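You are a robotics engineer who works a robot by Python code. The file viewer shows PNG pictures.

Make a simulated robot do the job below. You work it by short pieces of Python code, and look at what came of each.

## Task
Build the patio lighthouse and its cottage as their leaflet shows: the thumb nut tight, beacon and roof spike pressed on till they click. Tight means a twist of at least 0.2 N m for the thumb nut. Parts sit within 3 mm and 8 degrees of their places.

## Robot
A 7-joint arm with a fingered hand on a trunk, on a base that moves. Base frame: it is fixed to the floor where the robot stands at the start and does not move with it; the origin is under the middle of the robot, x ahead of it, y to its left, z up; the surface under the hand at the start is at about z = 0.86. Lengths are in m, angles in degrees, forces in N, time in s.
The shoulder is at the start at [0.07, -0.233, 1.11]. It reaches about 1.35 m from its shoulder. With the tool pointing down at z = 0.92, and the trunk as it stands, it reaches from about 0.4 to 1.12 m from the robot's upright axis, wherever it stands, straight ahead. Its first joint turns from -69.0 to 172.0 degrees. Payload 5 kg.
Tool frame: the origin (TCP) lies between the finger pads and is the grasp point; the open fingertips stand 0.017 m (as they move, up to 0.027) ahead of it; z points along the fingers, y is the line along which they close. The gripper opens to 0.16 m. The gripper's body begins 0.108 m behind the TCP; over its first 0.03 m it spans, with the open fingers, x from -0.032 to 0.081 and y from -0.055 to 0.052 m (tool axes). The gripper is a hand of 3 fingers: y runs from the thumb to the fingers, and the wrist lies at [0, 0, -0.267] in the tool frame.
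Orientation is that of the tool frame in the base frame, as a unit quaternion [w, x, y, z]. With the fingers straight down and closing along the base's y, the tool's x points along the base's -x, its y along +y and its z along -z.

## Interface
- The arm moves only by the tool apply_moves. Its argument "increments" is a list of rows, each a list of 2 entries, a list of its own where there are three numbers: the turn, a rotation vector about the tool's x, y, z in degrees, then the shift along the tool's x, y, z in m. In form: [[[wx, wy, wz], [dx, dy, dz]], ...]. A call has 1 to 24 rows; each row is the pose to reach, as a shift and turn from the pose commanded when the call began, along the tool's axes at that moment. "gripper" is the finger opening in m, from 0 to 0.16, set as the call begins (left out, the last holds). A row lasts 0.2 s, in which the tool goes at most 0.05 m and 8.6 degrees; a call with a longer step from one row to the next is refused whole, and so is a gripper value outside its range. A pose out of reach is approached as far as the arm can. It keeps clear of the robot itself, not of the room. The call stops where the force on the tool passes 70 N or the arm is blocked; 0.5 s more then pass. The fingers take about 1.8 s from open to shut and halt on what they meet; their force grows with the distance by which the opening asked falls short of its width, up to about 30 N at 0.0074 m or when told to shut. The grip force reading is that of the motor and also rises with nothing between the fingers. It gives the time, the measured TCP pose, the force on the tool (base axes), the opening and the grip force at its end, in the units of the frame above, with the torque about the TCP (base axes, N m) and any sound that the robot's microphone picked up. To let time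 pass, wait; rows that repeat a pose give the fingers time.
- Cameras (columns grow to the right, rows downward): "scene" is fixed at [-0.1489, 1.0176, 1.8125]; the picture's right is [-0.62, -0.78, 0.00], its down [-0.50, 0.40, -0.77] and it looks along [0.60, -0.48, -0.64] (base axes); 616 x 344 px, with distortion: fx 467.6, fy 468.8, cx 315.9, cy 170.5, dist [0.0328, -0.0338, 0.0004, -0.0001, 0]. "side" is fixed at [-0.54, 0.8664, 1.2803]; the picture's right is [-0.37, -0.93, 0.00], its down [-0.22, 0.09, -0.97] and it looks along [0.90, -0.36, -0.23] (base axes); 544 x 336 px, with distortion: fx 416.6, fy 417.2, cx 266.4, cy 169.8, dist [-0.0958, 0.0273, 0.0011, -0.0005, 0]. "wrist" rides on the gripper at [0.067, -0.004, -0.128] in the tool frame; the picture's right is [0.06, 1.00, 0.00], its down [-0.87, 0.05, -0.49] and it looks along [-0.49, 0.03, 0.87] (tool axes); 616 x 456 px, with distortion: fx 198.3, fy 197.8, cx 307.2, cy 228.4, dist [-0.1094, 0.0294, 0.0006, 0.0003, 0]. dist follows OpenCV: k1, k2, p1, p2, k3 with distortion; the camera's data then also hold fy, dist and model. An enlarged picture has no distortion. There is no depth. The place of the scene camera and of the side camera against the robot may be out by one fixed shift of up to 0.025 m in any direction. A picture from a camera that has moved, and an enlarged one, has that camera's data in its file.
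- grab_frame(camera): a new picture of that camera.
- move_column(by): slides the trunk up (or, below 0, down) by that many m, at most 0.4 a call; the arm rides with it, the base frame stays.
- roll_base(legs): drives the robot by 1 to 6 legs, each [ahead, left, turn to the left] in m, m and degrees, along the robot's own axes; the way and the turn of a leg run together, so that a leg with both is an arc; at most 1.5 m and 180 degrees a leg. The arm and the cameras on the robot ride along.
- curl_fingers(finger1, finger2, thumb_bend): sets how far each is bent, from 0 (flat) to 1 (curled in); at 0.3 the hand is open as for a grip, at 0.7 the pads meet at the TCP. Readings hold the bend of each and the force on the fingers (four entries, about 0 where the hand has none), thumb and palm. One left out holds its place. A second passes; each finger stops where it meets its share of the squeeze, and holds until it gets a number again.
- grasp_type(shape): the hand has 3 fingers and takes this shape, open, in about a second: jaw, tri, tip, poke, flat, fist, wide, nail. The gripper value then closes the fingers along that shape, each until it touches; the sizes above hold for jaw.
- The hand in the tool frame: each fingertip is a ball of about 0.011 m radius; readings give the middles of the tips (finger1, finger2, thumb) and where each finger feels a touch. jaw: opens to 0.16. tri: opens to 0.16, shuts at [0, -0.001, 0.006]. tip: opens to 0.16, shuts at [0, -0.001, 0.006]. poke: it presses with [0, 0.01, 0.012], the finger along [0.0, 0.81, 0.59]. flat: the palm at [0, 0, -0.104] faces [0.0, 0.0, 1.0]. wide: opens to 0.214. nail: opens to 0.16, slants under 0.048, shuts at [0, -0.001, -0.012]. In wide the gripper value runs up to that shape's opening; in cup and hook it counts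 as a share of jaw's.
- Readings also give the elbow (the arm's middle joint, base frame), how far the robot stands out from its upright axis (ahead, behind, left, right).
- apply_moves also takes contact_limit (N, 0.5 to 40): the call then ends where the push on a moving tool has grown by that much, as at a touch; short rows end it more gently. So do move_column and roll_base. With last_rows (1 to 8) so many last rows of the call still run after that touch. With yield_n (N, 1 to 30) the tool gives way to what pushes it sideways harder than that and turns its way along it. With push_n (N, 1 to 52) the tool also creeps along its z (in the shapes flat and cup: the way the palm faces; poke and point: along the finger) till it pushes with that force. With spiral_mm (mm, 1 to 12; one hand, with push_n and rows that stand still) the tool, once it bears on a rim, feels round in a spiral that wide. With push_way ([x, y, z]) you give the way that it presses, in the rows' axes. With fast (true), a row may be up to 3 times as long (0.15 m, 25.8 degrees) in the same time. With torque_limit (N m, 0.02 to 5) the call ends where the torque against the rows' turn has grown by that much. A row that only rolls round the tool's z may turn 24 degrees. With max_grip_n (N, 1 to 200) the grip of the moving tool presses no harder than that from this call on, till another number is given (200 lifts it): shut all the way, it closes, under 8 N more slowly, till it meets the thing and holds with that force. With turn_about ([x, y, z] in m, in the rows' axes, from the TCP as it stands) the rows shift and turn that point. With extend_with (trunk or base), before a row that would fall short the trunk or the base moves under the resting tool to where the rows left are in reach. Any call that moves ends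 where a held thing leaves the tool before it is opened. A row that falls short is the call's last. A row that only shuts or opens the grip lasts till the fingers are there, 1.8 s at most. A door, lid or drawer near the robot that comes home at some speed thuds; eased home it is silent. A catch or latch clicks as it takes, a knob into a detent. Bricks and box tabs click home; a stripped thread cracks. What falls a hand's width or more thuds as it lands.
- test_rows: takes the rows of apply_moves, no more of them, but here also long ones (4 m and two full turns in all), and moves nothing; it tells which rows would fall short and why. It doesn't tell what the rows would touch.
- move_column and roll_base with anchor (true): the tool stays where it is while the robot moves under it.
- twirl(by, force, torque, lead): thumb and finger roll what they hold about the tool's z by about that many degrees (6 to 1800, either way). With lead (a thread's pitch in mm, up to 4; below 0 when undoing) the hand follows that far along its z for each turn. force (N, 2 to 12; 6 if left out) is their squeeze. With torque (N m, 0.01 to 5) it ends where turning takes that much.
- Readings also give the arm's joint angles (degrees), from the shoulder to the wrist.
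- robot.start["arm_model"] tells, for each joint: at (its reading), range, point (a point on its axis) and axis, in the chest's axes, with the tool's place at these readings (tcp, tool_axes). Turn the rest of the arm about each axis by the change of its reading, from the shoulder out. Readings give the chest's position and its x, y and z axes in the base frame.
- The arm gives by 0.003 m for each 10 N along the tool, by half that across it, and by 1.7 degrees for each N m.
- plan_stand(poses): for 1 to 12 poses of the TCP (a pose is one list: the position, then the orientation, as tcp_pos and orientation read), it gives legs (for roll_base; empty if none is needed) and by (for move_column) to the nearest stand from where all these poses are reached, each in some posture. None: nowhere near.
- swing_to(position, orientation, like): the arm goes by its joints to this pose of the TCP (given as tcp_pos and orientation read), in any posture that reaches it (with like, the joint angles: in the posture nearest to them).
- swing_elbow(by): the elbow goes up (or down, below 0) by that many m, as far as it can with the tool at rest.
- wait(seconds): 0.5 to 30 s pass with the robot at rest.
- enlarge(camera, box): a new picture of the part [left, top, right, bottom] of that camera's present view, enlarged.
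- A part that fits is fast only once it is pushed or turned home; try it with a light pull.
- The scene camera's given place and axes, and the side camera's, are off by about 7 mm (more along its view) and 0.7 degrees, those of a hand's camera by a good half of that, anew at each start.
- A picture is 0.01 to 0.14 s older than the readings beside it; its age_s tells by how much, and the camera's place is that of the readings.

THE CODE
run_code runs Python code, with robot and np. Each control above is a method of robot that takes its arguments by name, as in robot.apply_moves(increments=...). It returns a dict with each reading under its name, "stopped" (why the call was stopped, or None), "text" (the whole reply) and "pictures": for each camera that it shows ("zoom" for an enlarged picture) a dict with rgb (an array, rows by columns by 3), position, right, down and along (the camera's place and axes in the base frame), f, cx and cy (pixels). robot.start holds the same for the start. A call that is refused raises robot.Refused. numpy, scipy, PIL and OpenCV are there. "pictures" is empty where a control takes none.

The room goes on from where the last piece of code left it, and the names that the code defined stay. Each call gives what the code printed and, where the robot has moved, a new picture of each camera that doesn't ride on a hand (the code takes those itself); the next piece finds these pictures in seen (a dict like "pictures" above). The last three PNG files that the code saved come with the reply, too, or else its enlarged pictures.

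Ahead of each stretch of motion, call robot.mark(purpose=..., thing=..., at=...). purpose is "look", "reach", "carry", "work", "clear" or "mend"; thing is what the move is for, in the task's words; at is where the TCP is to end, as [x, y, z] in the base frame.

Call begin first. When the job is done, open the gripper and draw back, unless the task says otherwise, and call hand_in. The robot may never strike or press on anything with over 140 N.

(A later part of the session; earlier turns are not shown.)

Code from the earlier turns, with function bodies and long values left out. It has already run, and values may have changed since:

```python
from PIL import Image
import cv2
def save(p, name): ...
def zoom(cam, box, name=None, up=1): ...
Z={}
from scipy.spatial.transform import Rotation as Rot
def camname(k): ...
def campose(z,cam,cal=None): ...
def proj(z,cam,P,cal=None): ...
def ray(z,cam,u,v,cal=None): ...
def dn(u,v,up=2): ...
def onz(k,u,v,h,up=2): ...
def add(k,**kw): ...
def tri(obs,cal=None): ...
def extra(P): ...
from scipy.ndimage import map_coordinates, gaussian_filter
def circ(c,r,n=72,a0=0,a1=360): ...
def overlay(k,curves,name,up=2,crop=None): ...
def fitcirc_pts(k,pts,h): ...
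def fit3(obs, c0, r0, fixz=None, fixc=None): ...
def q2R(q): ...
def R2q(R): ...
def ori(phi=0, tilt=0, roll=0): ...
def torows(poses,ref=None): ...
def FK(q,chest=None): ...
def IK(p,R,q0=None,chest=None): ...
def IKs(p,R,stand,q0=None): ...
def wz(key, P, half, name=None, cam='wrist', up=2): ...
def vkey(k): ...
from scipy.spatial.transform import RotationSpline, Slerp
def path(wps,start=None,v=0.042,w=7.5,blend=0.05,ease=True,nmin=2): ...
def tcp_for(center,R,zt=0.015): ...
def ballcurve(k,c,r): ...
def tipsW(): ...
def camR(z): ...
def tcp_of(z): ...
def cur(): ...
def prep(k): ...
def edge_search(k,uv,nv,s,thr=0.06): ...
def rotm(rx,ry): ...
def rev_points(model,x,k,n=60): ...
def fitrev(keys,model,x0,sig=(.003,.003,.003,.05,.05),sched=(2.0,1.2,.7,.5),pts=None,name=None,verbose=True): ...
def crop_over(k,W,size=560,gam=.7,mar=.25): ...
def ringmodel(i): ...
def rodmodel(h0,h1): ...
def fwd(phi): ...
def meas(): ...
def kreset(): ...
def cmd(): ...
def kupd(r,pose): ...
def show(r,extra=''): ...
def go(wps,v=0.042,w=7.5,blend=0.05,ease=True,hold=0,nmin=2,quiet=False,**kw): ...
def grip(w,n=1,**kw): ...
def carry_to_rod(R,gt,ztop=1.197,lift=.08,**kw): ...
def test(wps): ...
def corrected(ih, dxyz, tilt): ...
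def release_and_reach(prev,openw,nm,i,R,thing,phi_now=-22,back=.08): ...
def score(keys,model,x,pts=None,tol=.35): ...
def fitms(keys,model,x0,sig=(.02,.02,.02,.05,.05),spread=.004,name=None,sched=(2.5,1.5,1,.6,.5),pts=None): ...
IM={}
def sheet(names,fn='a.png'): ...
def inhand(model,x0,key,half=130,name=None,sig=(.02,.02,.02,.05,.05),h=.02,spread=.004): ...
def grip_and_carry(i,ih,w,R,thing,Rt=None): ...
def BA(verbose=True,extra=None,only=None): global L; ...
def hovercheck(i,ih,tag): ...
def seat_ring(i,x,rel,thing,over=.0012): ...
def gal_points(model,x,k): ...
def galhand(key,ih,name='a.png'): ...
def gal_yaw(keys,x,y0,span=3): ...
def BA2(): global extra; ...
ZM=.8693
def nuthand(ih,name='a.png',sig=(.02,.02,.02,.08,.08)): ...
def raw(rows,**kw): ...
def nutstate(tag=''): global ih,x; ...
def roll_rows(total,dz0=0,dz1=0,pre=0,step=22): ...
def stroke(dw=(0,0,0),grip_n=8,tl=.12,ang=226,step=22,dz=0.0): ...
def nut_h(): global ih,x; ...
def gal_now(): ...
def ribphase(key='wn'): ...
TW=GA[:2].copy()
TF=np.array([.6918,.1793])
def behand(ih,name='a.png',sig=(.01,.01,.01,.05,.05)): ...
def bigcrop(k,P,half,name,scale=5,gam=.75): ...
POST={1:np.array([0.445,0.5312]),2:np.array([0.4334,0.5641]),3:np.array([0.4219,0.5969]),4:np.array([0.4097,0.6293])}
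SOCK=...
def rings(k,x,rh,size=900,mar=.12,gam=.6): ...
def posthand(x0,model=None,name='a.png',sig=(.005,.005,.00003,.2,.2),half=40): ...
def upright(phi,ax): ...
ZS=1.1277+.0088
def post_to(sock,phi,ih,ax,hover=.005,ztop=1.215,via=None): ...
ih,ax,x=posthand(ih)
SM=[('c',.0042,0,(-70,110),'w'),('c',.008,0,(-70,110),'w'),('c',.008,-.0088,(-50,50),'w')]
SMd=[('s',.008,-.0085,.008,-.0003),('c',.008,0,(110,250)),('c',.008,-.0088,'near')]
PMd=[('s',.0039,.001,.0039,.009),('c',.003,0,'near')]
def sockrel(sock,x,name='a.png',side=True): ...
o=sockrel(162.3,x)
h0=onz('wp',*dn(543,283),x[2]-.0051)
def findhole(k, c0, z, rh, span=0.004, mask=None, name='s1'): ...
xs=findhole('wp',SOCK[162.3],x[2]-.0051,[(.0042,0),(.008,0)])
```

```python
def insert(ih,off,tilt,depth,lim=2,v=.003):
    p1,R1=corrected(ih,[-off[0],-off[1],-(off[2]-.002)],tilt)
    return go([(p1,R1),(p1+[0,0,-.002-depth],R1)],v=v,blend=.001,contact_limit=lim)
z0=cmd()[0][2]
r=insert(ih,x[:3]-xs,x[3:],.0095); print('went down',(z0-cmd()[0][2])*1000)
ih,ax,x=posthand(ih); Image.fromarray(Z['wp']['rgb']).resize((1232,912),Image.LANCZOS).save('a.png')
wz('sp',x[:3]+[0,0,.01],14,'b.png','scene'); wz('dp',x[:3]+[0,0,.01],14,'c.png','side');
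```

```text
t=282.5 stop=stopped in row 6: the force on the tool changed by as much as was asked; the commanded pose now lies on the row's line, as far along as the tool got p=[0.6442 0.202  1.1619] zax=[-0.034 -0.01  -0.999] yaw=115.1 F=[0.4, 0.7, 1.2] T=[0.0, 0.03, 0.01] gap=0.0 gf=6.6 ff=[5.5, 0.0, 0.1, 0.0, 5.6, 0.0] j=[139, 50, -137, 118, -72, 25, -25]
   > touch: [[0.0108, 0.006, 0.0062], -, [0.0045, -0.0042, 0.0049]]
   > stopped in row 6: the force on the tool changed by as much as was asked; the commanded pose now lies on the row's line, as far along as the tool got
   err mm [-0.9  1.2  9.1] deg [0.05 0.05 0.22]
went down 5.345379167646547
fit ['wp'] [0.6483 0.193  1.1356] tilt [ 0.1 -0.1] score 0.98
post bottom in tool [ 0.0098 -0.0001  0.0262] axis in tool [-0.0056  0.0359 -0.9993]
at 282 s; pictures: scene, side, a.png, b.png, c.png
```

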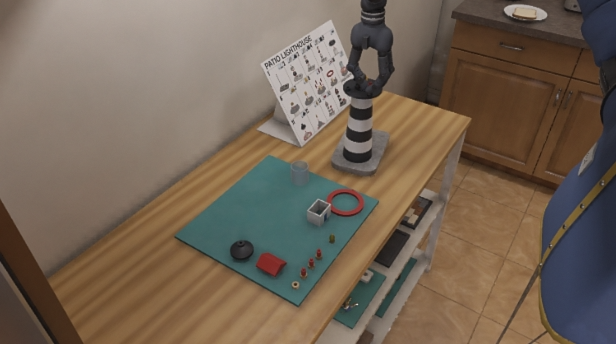

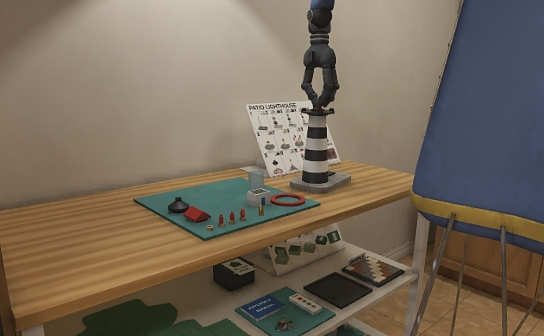

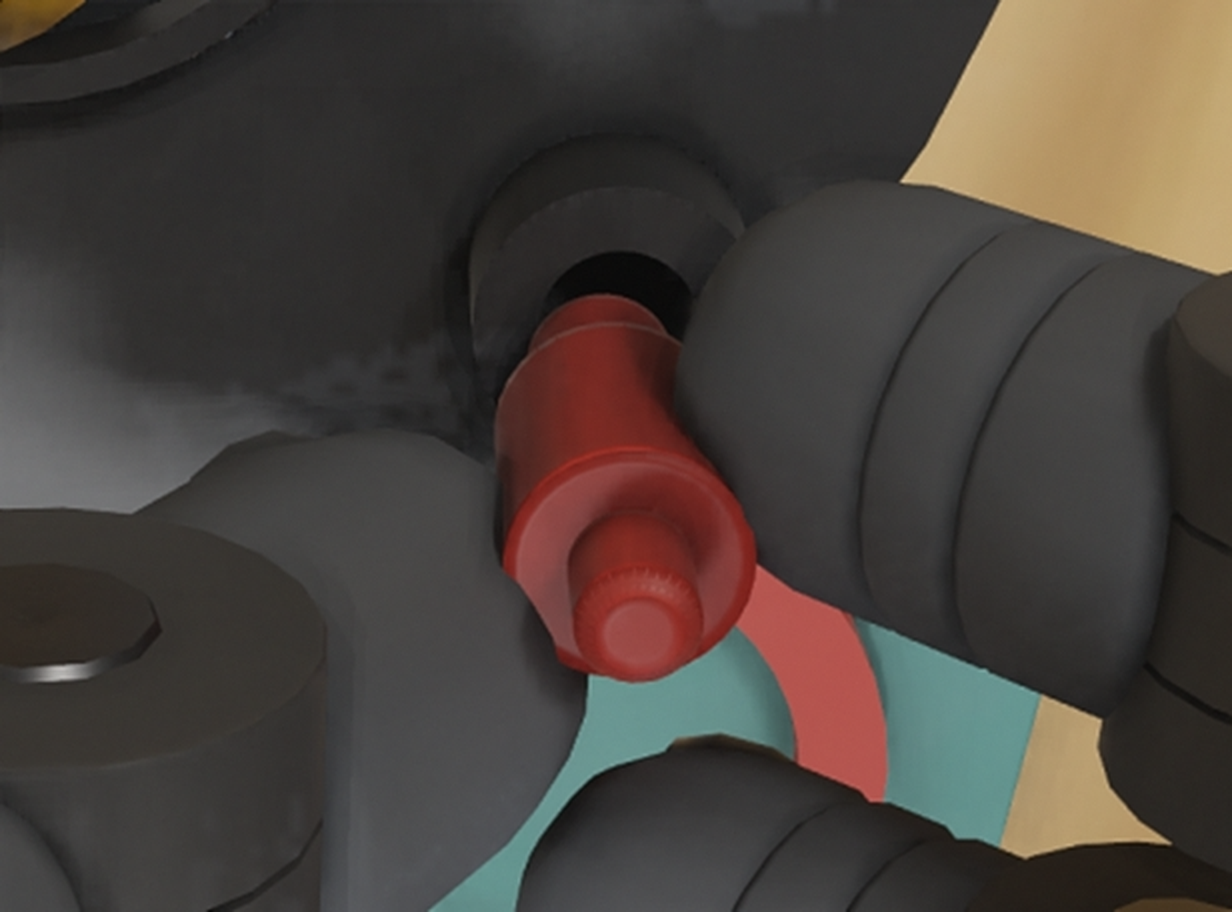

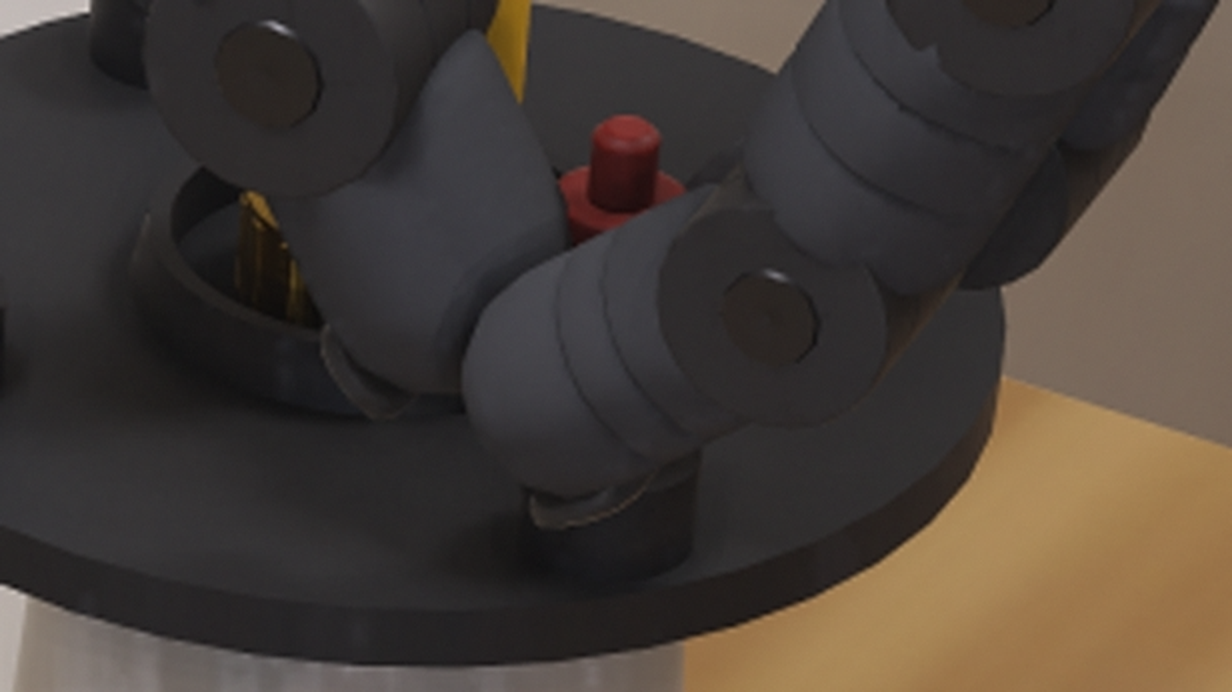

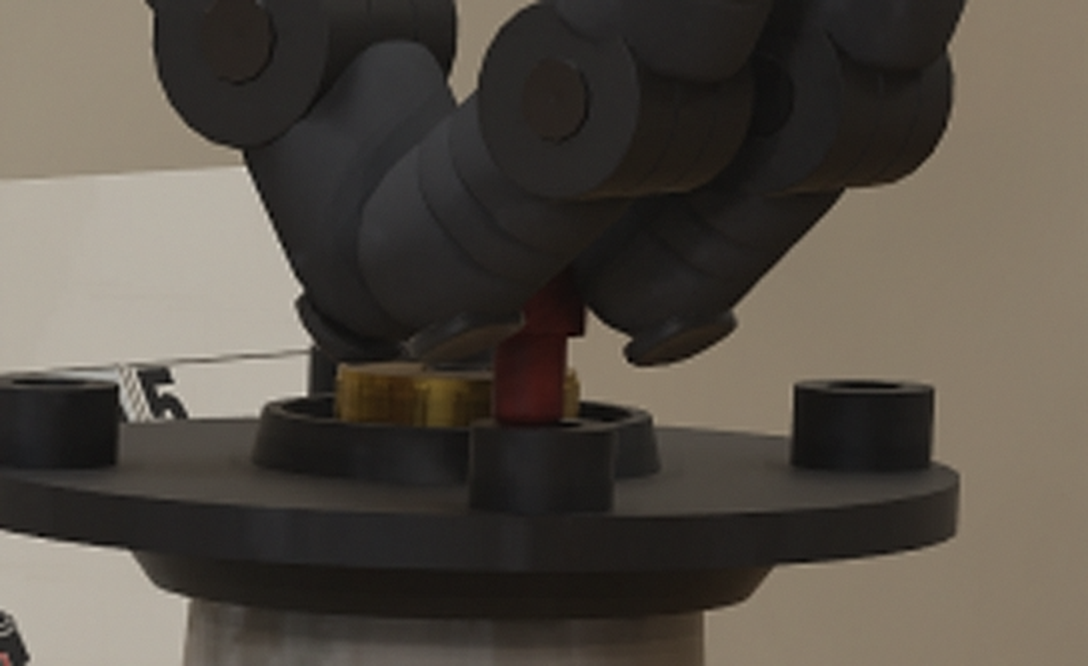

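```python
xs=findhole('wp',xs,x[2]-.0000,[(.0042,0),(.008,0)]); sheet(['s1'])
off=x[:3]-xs; print(off*1000,'left',off@o[2]*1000, 'cur-cmd',(cur()[0]-cmd()[0])*1000)
```

```text
[0.1667 1.7905 0.    ] left 1.640101890315437 cur-cmd [ 0.6382  0.0449 -0.0345]
at 282 s; pictures: a.png
```

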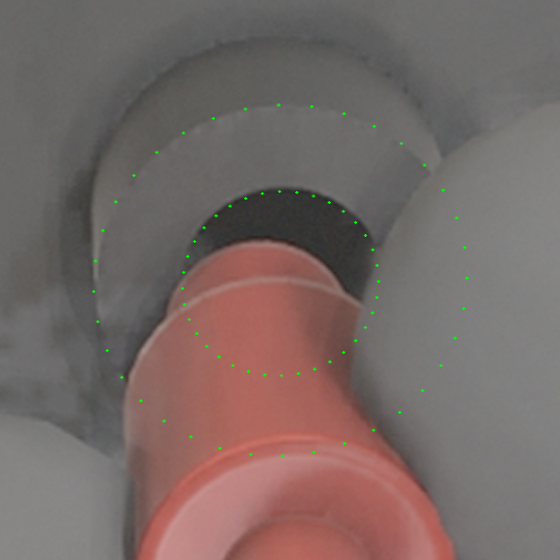

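```python
p,R=cmd()
r=go([(p+[-off[0]*.3,-off[1]*.3,.0015],R),(p+[-off[0],-off[1],.0015],R)],v=.002,blend=.0005,ease=False)
ih,ax,x=posthand(ih); xs=findhole('wp',xs,x[2]-.001,[(.0042,0),(.008,0)]); sheet(['s1']); off=x[:3]-xs; print(off*1000,'left',off@o[2]*1000)
wz('dp',x[:3]+[0,0,.01],14,'c.png','side');
```

```text
t=283.0 stop=None p=[0.6437 0.2002 1.1633] zax=[-0.034 -0.01  -0.999] yaw=115.1 F=[0.4, -0.3, 0.3] T=[-0.04, 0.01, 0.03] gap=0.0 gf=6.4 ff=[5.5, 0.0, 0.1, 0.0, 5.4, 0.0] j=[139, 50, -137, 118, -72, 25, -25]
   > touch: [[0.0102, 0.0062, 0.0072], -, [0.0049, -0.0048, 0.0047]]
   err mm [-0.2 -0.  -0.1] deg [ 0.   -0.01  0.  ]
fit ['wp'] [0.6474 0.1904 1.1373] tilt [-0.  -0.1] score 0.98
post bottom in tool [ 0.0099 -0.0001  0.0262] axis in tool [-0.0066  0.0346 -0.9994]
[-0.3349  0.3168  1.    ] left 0.11060857332680696
at 283 s; pictures: scene, side, a.png, c.png
```

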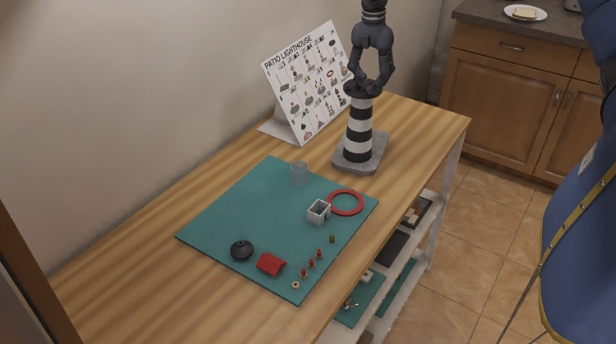

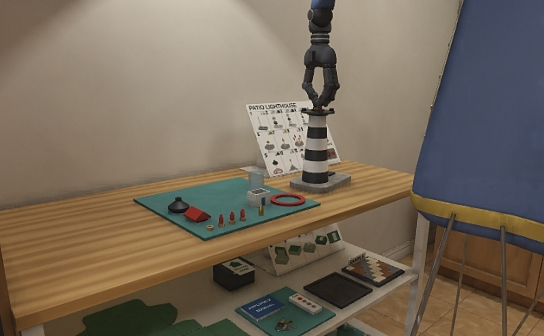

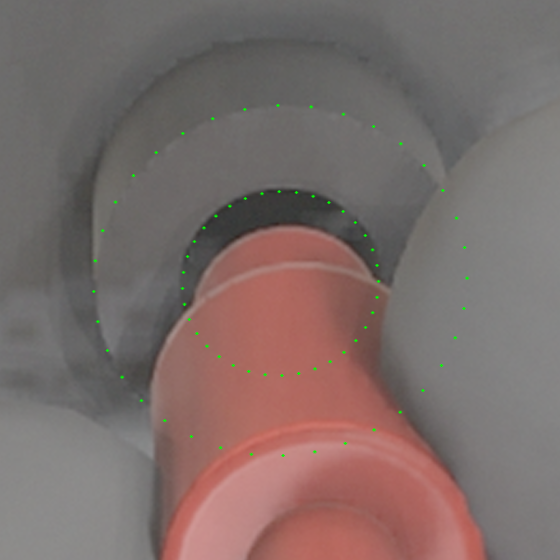

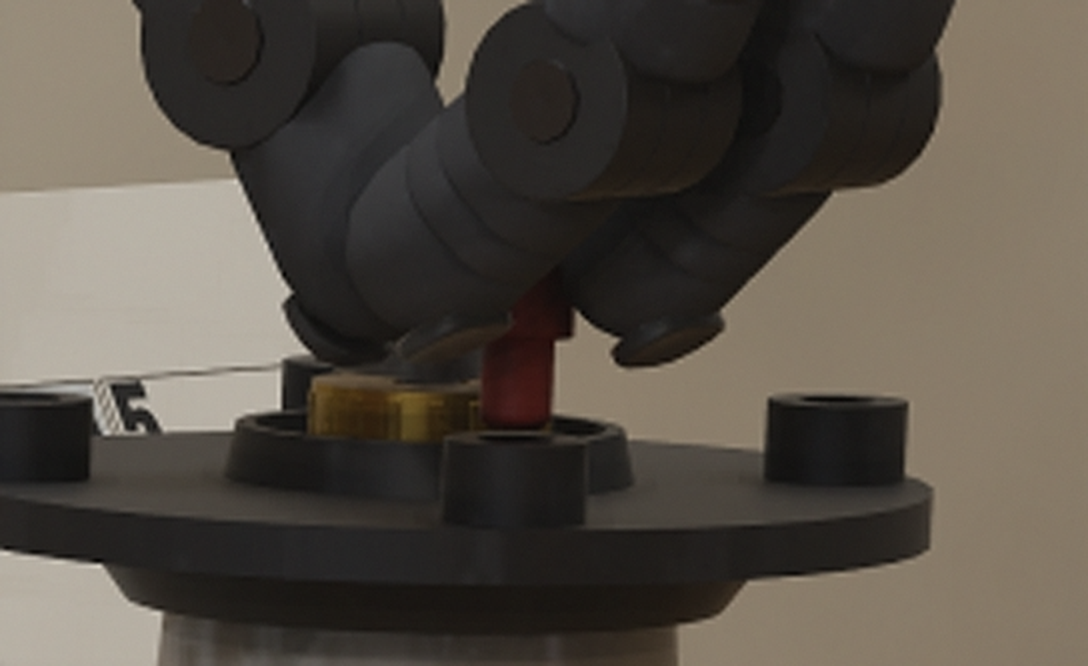

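```python
p,R=cmd()
r=go([(p+[.0003,-.0001,-.001],R),(p+[.0003,-.0001,-.0115],R)],v=.003,blend=.0005,contact_limit=3); print('went down',(p[2]-cmd()[0][2])*1000)
ih,ax,x=posthand(ih); Image.fromarray(Z['wp']['rgb']).resize((1232,912),Image.LANCZOS).save('a.png')
wz('dp',x[:3]+[0,0,.01],14,'c.png','side');
```

```text
t=284.4 stop=None p=[0.6448 0.2008 1.1529] zax=[-0.034 -0.01  -0.999] yaw=115.1 F=[-0.1, 0.1, 1.7] T=[-0.04, -0.03, 0.04] gap=0.0 gf=5.8 ff=[5.6, 0.0, 0.0, 0.1, 5.6, 0.1] j=[138, 50, -137, 118, -71, 24, -25]
   > touch: [[0.0117, 0.006, 0.0063], -, [0.0051, -0.0043, 0.005]]
   err mm [0.2 0.2 0.4] deg [-0.01 -0.    0.01]
went down 11.08141934654272
fit ['wp'] [0.6481 0.1912 1.1265] tilt [-0.1 -0.3] score 0.95
post bottom in tool [ 0.0098 -0.0002  0.0262] axis in tool [-0.0084  0.038  -0.9992]
at 284 s; pictures: scene, side, a.png, c.png
```

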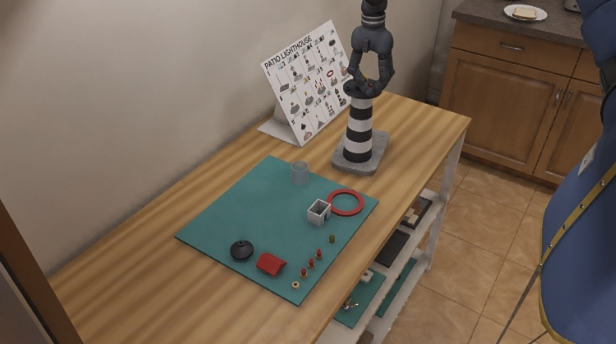

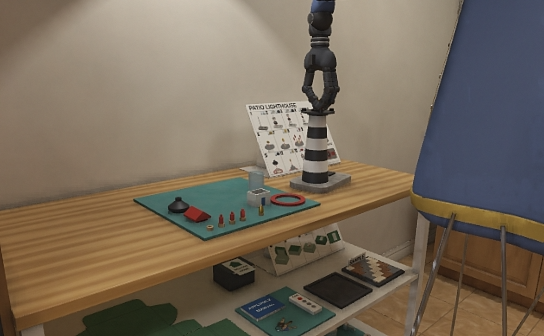

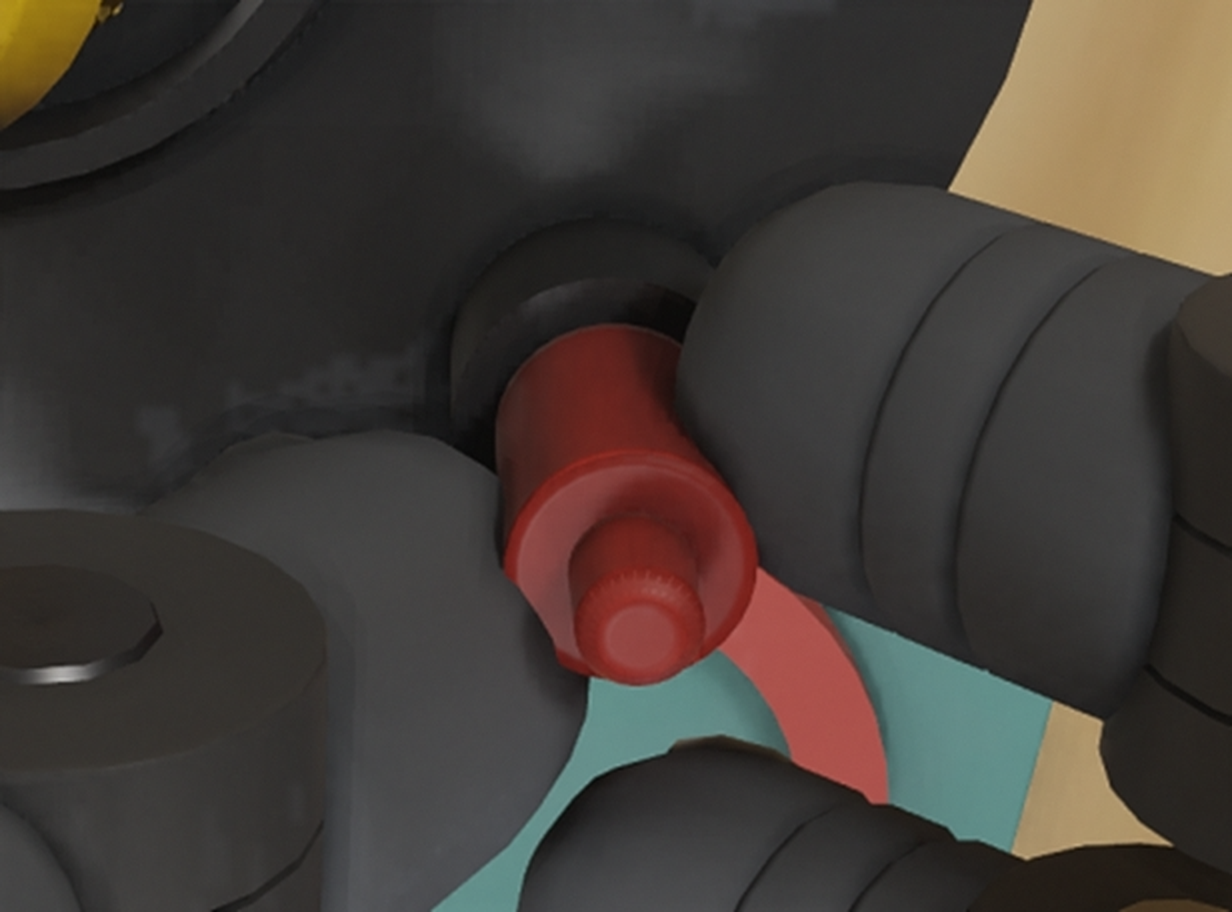

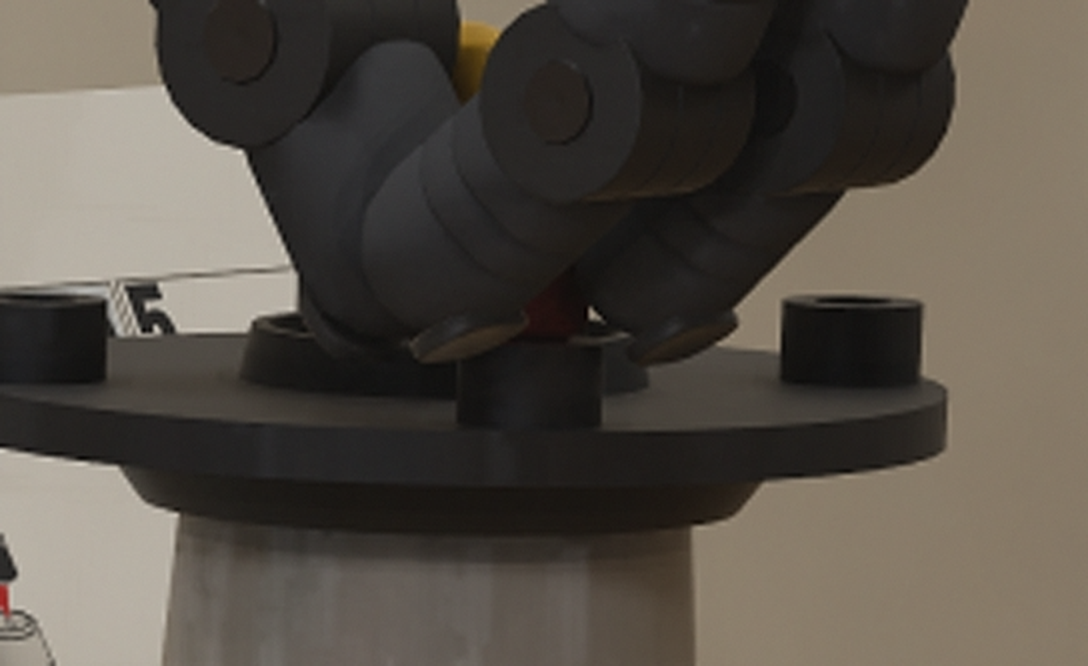

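```python
HM=[('c',.0085,.0088,(-130,130)),('c',.0085,0,(-70,70)),('c',.00595,.0254,(90,150)),('c',.00595,.0254,(210,270)),('s',.00595,.0105,.00595,.025),('c',.00595,.0103,(-70,70))]
WANT=np.array([0.0094,0.0006,0.0265])
def leave_and_reach(n,phi=100):
    p,R=cmd(); robot.mark(purpose='clear',thing='post',at=[float(a) for a in p+[0,0,.05]])
    grip(0.017)
    Rp=ori(phi); t=np.r_[POST[n]+[.0015,-.0013],ZM]-Rp@WANT; robot.mark(purpose='reach',thing='post',at=[float(a) for a in t])
    p,R=cmd(); Rm=Slerp([0,1],Rot.from_matrix([R,Rp]))(.5).as_matrix()
    go([(p+[0,0,.055],R),(np.r_[p[:2]*.45+t[:2]*.55,1.17],Rm),(t+[0,0,.075],Rp),(t+[0,0,.024],Rp)],blend=.05)
    p,R=cur(); wz('wp',np.r_[POST[n],.885],45,None); x=fitms(['wp'],HM,np.r_[POST[n]+[.0015,-.0013],ZM-.0007]+p-cmd()[0],sig=(.005,.005,.0002,.0001,.0001),spread=.002,sched=(1.5,1,.5,.3),name='a.png')
    ih=R.T@(x[:3]-p); print('post in tool',ih); return ih
ih=leave_and_reach(3)
wz('dt',np.r_[TF,1.14],26,'b.png','side');
```

```text
t=285.7 stop=None p=[0.6435 0.1994 1.153 ] zax=[-0.034 -0.01  -0.999] yaw=115.1 F=[0.11, 0.1, 0.84] T=[-0.02, 0.01, -0.06] gap=0.0157 gf=0.0 ff=[0.0, 0.0, 0.0, 0.0, 0.0, 0.0] j=[138, 50, -137, 118, -71, 24, -25]
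t=289.7 stop=None p=[0.4225 0.605  0.9183] zax=[ 0.004 -0.005 -1.   ] yaw=99.9 F=[-0.7, 0.2, 0.4] T=[-0.03, 0.0, -0.04] gap=0.0168 gf=0.1 ff=[0.0, 0.0, 0.1, 0.1, 0.1, 0.0] j=[107, 7, -122, 106, -57, 8, 28]
   err mm [ 0.1  0.  -1.1] deg [-0.1  -0.08 -0.05]
fit ['wp'] [0.4226 0.595  0.8706] tilt [-0. -0.] score 0.99
post in tool [0.0091 0.002  0.0478]
at 290 s; pictures: scene, side, a.png, b.png
```

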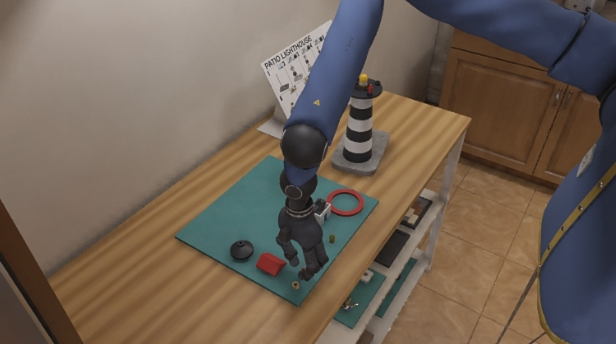

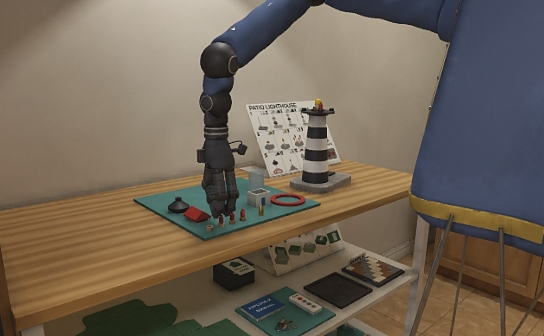

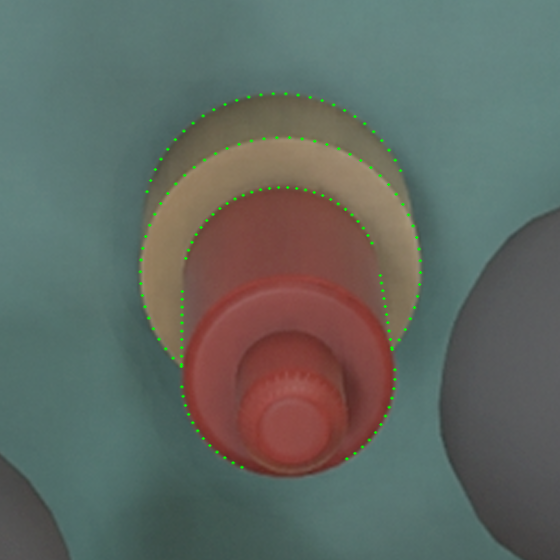

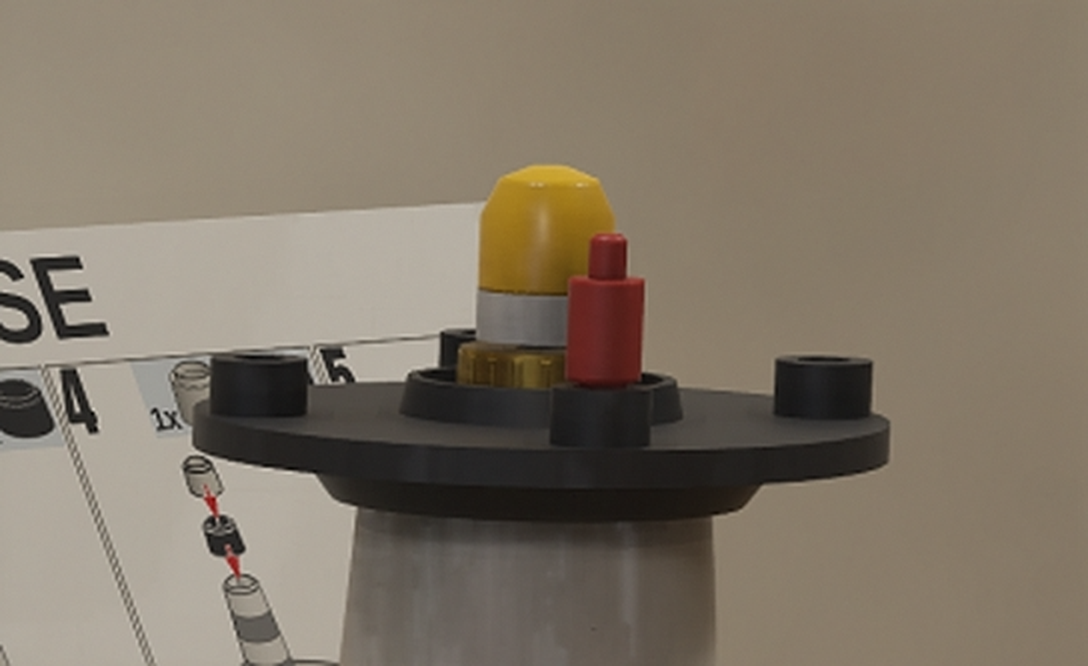

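```python
def pick_post(n,dest):
    p,R=cur(); x=fitms(['wp'],HM,np.r_[POST[n]+[.0015,-.0013],ZM-.0005]+p-cmd()[0],sig=(.005,.005,.00003,.0001,.0001),spread=.002,sched=(1.5,1,.5,.3))
    ih=R.T@(x[:3]-p); print('post in tool',ih)
    pc,Rc=cmd(); pg=pc+Rc@(ih-WANT)
    go([(np.r_[pg[:2],pc[2]-.008],Rc),(pg,Rc)],v=.012,blend=.005)
    posthand(WANT,HM,name=None,sig=(.005,.005,.00003,.0001,.0001))
    r=grip(0.0,n=1,max_grip_n=6); print(r['fingertips'])
    robot.mark(purpose='carry',thing='post',at=[float(a) for a in SOCK[dest]+[0,0,.026]])
    p,R=cmd(); r=go([(p+[0,0,.04],R)],v=.012)
    ih,ax,x=posthand(np.array([.0095,.0003,.0262])); return ih,ax,x
ih,ax,x=pick_post(3,252.3); Image.fromarray(Z['wp']['rgb']).resize((1232,912),Image.LANCZOS).save('b.png')
```

```text
fit ['wp'] [0.4224 0.5956 0.8685] tilt [-0. -0.] score 0.99
post in tool [0.0085 0.0021 0.05  ]
t=291.0 stop=None p=[0.422  0.6065 0.8945] zax=[ 0.004 -0.004 -1.   ] yaw=99.8 F=[-0.7, 0.5, 0.3] T=[0.0, 0.02, -0.04] gap=0.0168 gf=0.1 ff=[0.1, 0.1, 0.1, 0.1, 0.0, 0.0] j=[105, 6, -124, 105, -56, 7, 27]
   err mm [ 0.5  0.4 -0.4] deg [-0.05 -0.05 -0.03]
fit ['wp'] [0.4224 0.5952 0.8681] tilt [-0.  0.] score 0.95
post bottom in tool [0.0101 0.0018 0.0265] axis in tool [ 0.0055 -0.003  -1.    ]
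t=292.1 stop=None p=[0.4215 0.6063 0.8946] zax=[ 0.002 -0.005 -1.   ] yaw=99.9 F=[-0.46, -0.25, 0.34] T=[0.0, 0.05, 0.06] gap=0.006 gf=6.2 ff=[3.1, 2.0, 0.0, 0.0, 3.1, 0.0] j=[105, 6, -124, 105, -56, 7, 27]
   > touch: [[0.0107, 0.007, 0.0061], [-0.0209, 0.0137, 0.0172], [0.0064, -0.0033, 0.0057]]
[[0.0146, 0.0146, 0.0056], [-0.0156, 0.0161, 0.0062], [0.0003, -0.0126, 0.0043]]
t=293.6 stop=None p=[0.4217 0.6063 0.9353] zax=[ 0.005 -0.001 -1.   ] yaw=99.8 F=[-0.2, -0.5, -0.1] T=[-0.05, -0.04, 0.0] gap=0.0061 gf=5.8 ff=[3.7, 0.0, 0.0, 0.0, 3.6, 0.1] j=[108, 7, -122, 106, -57, 9, 28]
   > touch: [[0.0108, 0.0067, 0.0058], -, [0.0052, -0.0029, 0.005]]
   err mm [0.1 0.1 0.2] deg [ 0.02 -0.03 -0.02]
fit ['wp'] [0.4224 0.5966 0.9102] tilt [ 1.5 -1.3] score 0.92
post bottom in tool [0.0095 0.0013 0.0262] axis in tool [ 0.0242  0.0214 -0.9995]
at 294 s; pictures: scene, side, a.png, b.png
```

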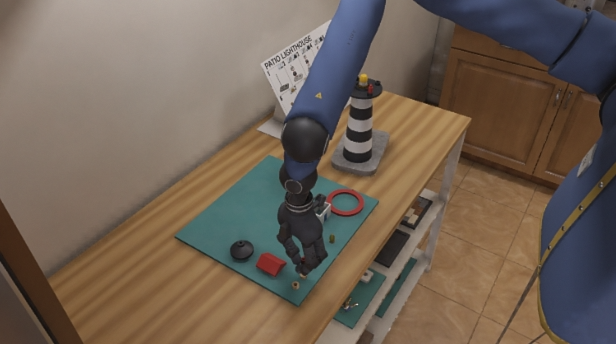

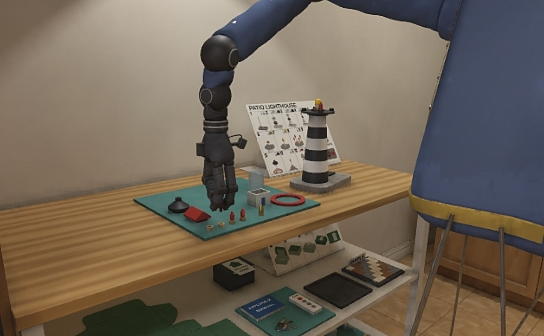

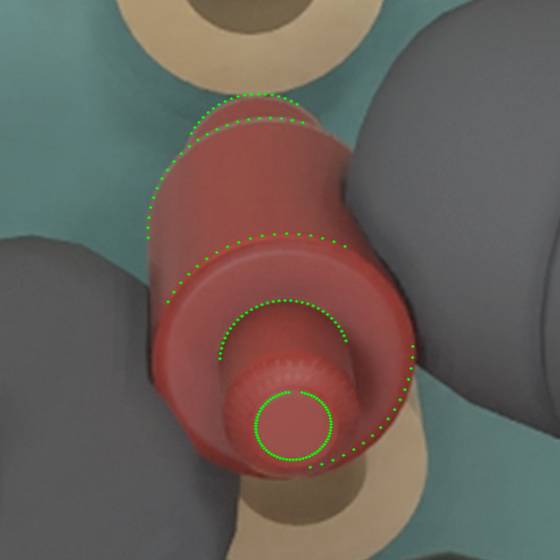

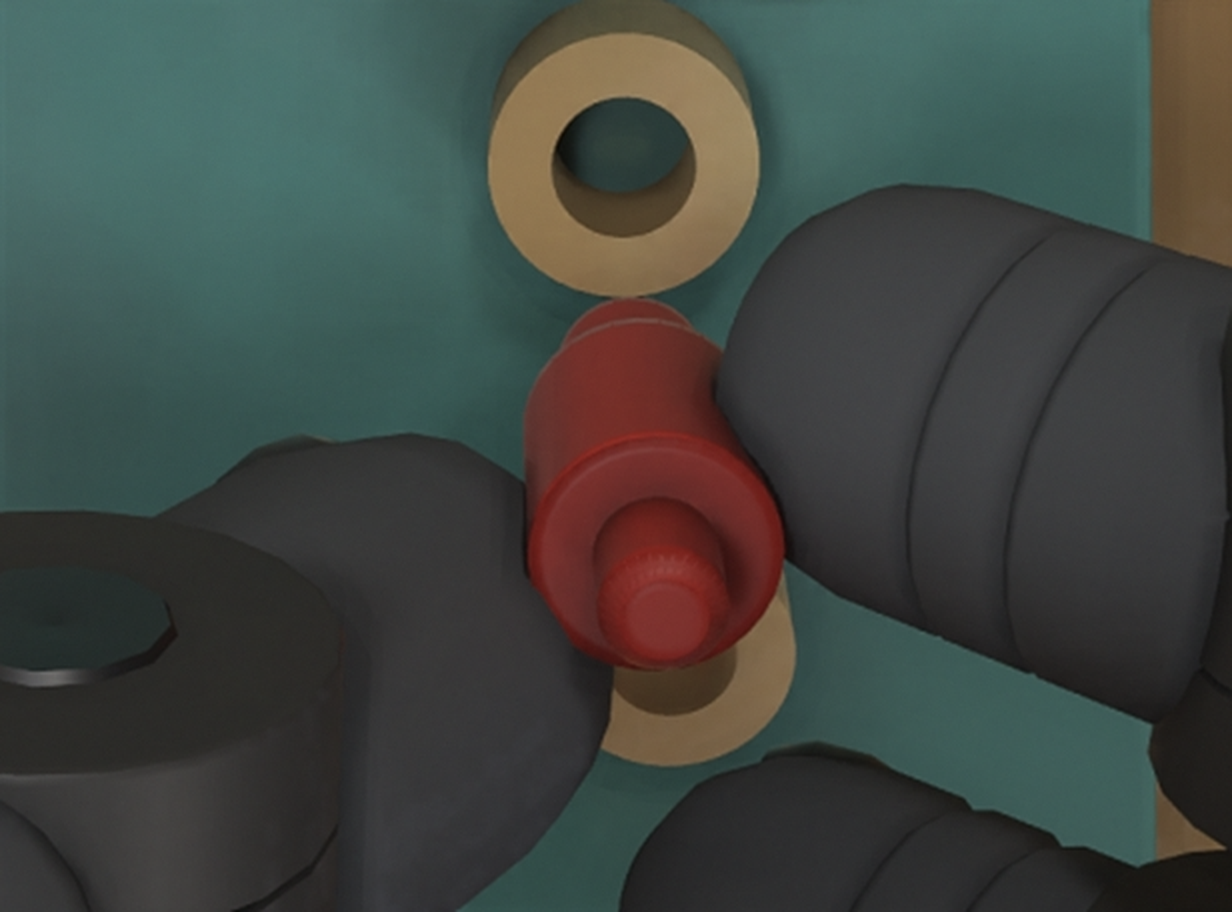

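```python
for a in SOCK: SOCK[a][:2]+=[.0025,-.0018]
def hover_meas(sock,ih,side=True,up=None):
    ih,ax,x=posthand(ih,name='s0'); Image.fromarray(Z['wp']['rgb']).resize((1232,912),Image.LANCZOS).save('b.png')
    d=cur()[0]-cmd()[0]
    wz('dp',x[:3]+[0,0,.005],14,'c.png','side')
    xs=findhole('wp',SOCK[sock]+d,ZS-.0005+d[2] if up is None else x[2]-up,[(.0042,0),(.008,0)]); sheet(['s0','s1']); off=x[:3]-xs
    cp,_=campose(Z['dp'],'side'); u=(xs-cp); u[2]=0; u/=np.linalg.norm(u); l=np.array([-u[1],u[0],0])
    print('post - socket mm',(off*1000).round(1),'left',round(off@l*1000,1),'tilt',np.degrees(x[3:]).round(1),'socket (cmd frame)',xs-d)
    return ih,ax,x,off
r=post_to(252.3,90,ih,ax,hover=.004,ztop=1.225)
ih,ax,x,off=hover_meas(252.3,ih)
```

```text
t=297.9 stop=None p=[0.6801 0.1432 1.1659] zax=[-0.025 -0.023 -0.999] yaw=90.1 F=[-0.5, -0.2, -0.1] T=[0.0, 0.05, 0.0] gap=0.006 gf=5.9 ff=[3.6, 0.0, 0.0, 0.0, 3.6, 0.0] j=[140, 55, -138, 115, -77, 23, -9]
   > touch: [[0.0102, 0.0067, 0.0061], -, [0.0061, -0.004, 0.0047]]
   err mm [-0.2  0.1 -0.4] deg [0.03 0.08 0.04]
fit ['wp'] [0.6797 0.1319 1.1402] tilt [0.2 0.1] score 0.94
post bottom in tool [0.0095 0.0009 0.0262] axis in tool [ 0.0254  0.0229 -0.9994]
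post - socket mm [1.8 0.3 4.1] left 1.1 tilt [0.2 0.1] socket (cmd frame) [0.6768 0.1328 1.136 ]
at 298 s; pictures: scene, side, b.png, c.png, a.png
```

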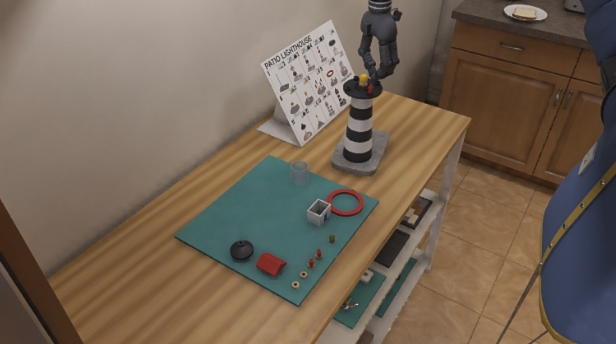

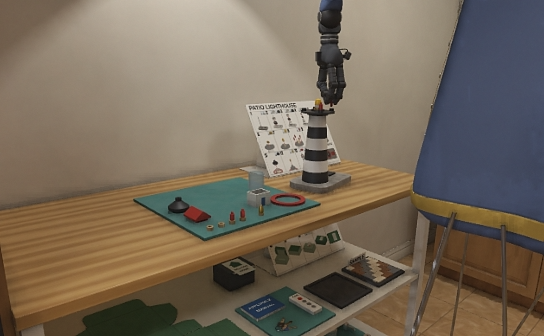

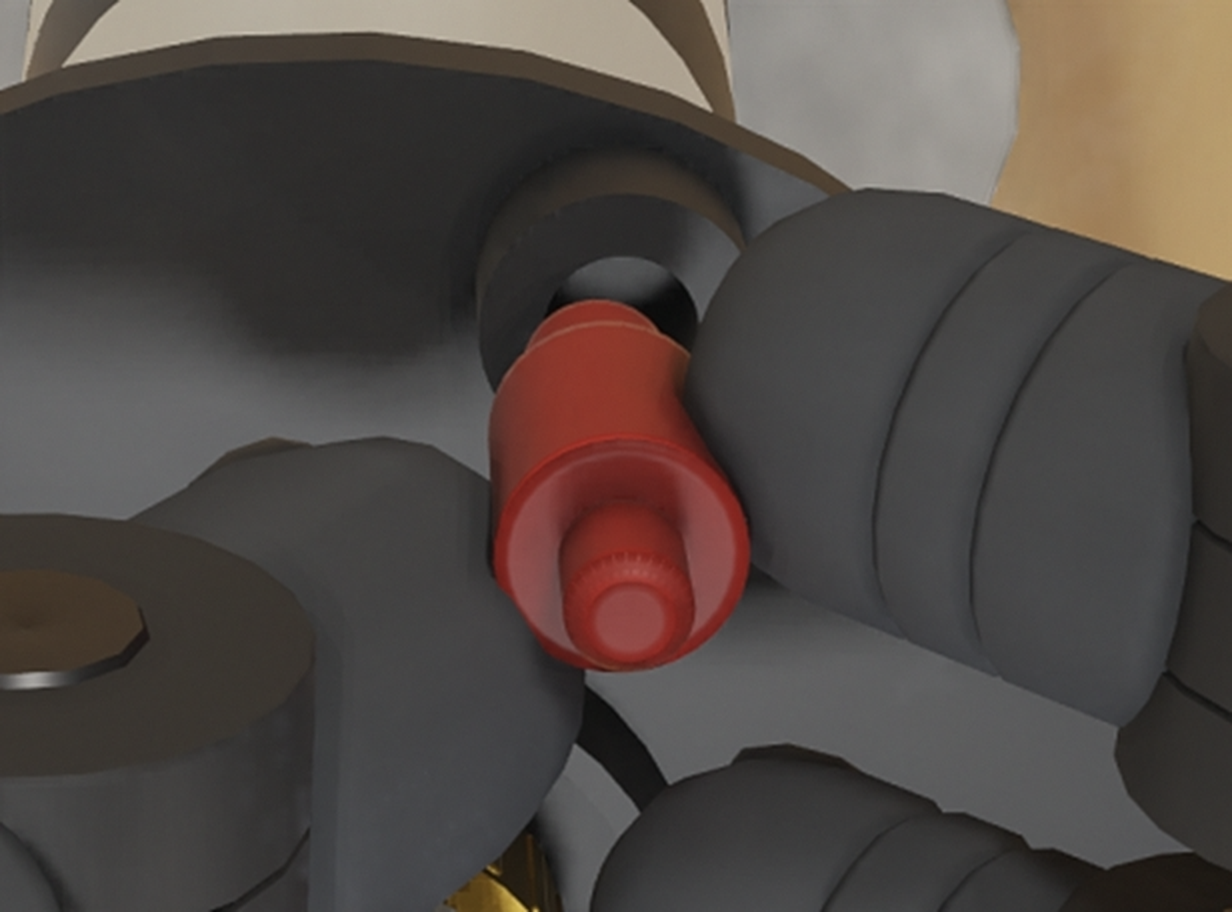

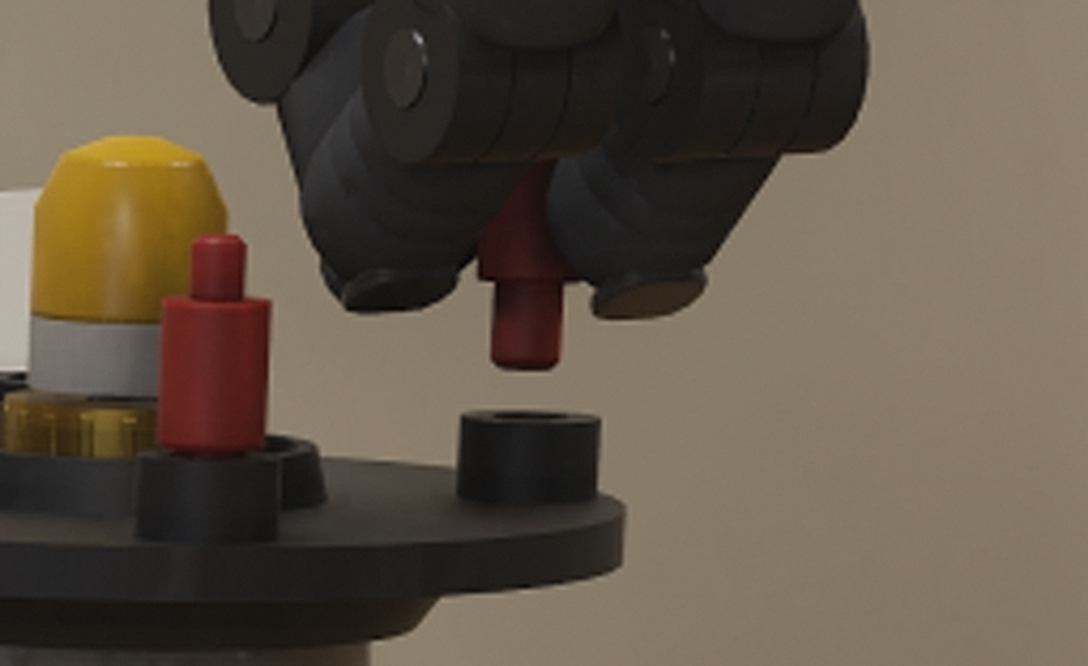

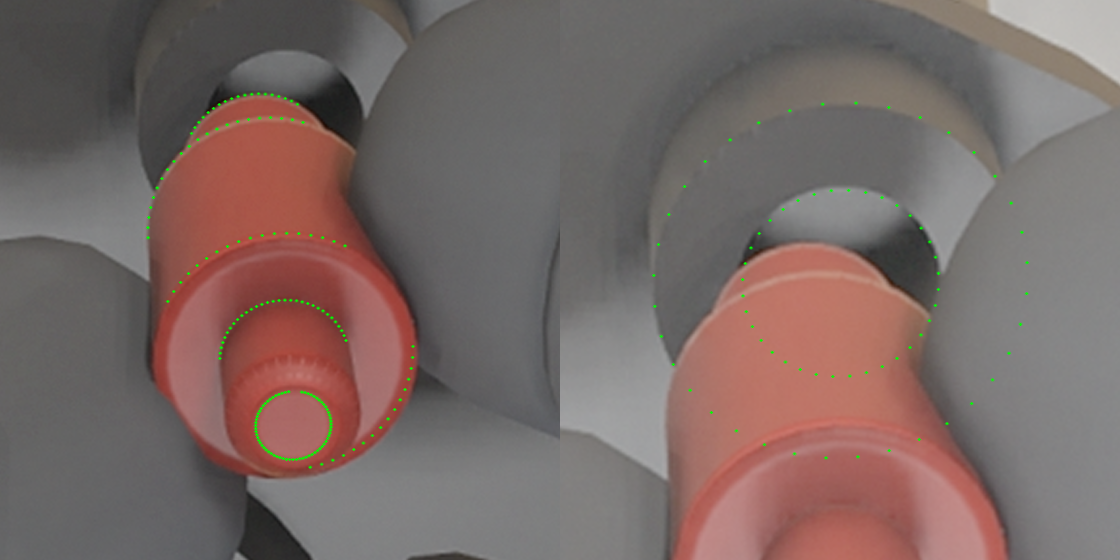

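```python
def sink(off,up,lim=2.5):
    p,R=cmd(); d=np.array([-off[0],-off[1],0])
    r=go([(p+d+[0,0,-.001],R),(p+d+[0,0,-up+.002],R),(p+d+[0,0,-up-.0098],R)],v=.003,blend=.0005,contact_limit=lim); print('went down',(p[2]-cmd()[0][2])*1000,'of',up*1000+9.5); return r
r=sink([.0018,-.0002],.0055)
ih,ax,x=posthand(ih); Image.fromarray(Z['wp']['rgb']).resize((1232,912),Image.LANCZOS).save('a.png')
wz('dp',x[:3]+[0,0,.01],14,'c.png','side');
```

```text
t=299.6 stop=None p=[0.6784 0.1431 1.151 ] zax=[-0.026 -0.023 -0.999] yaw=90.2 F=[0.1, -0.6, 0.7] T=[-0.03, -0.02, -0.01] gap=0.0068 gf=6.1 ff=[4.0, 0.0, 0.0, 0.1, 3.8, 0.0] j=[139, 55, -138, 115, -76, 22, -8]
   > touch: [[0.011, 0.0054, 0.0058], -, [0.0057, -0.004, 0.0041]]
   err mm [ 0.  -0.1  0.1] deg [0.01 0.06 0.04]
went down 15.182298726251098 of 15.0
fit ['wp'] [0.6777 0.133  1.125 ] tilt [1.  2.4] score 0.91
post bottom in tool [0.0083 0.0009 0.0262] axis in tool [ 0.0418 -0.0157 -0.999 ]
at 300 s; pictures: scene, side, a.png, c.png
```

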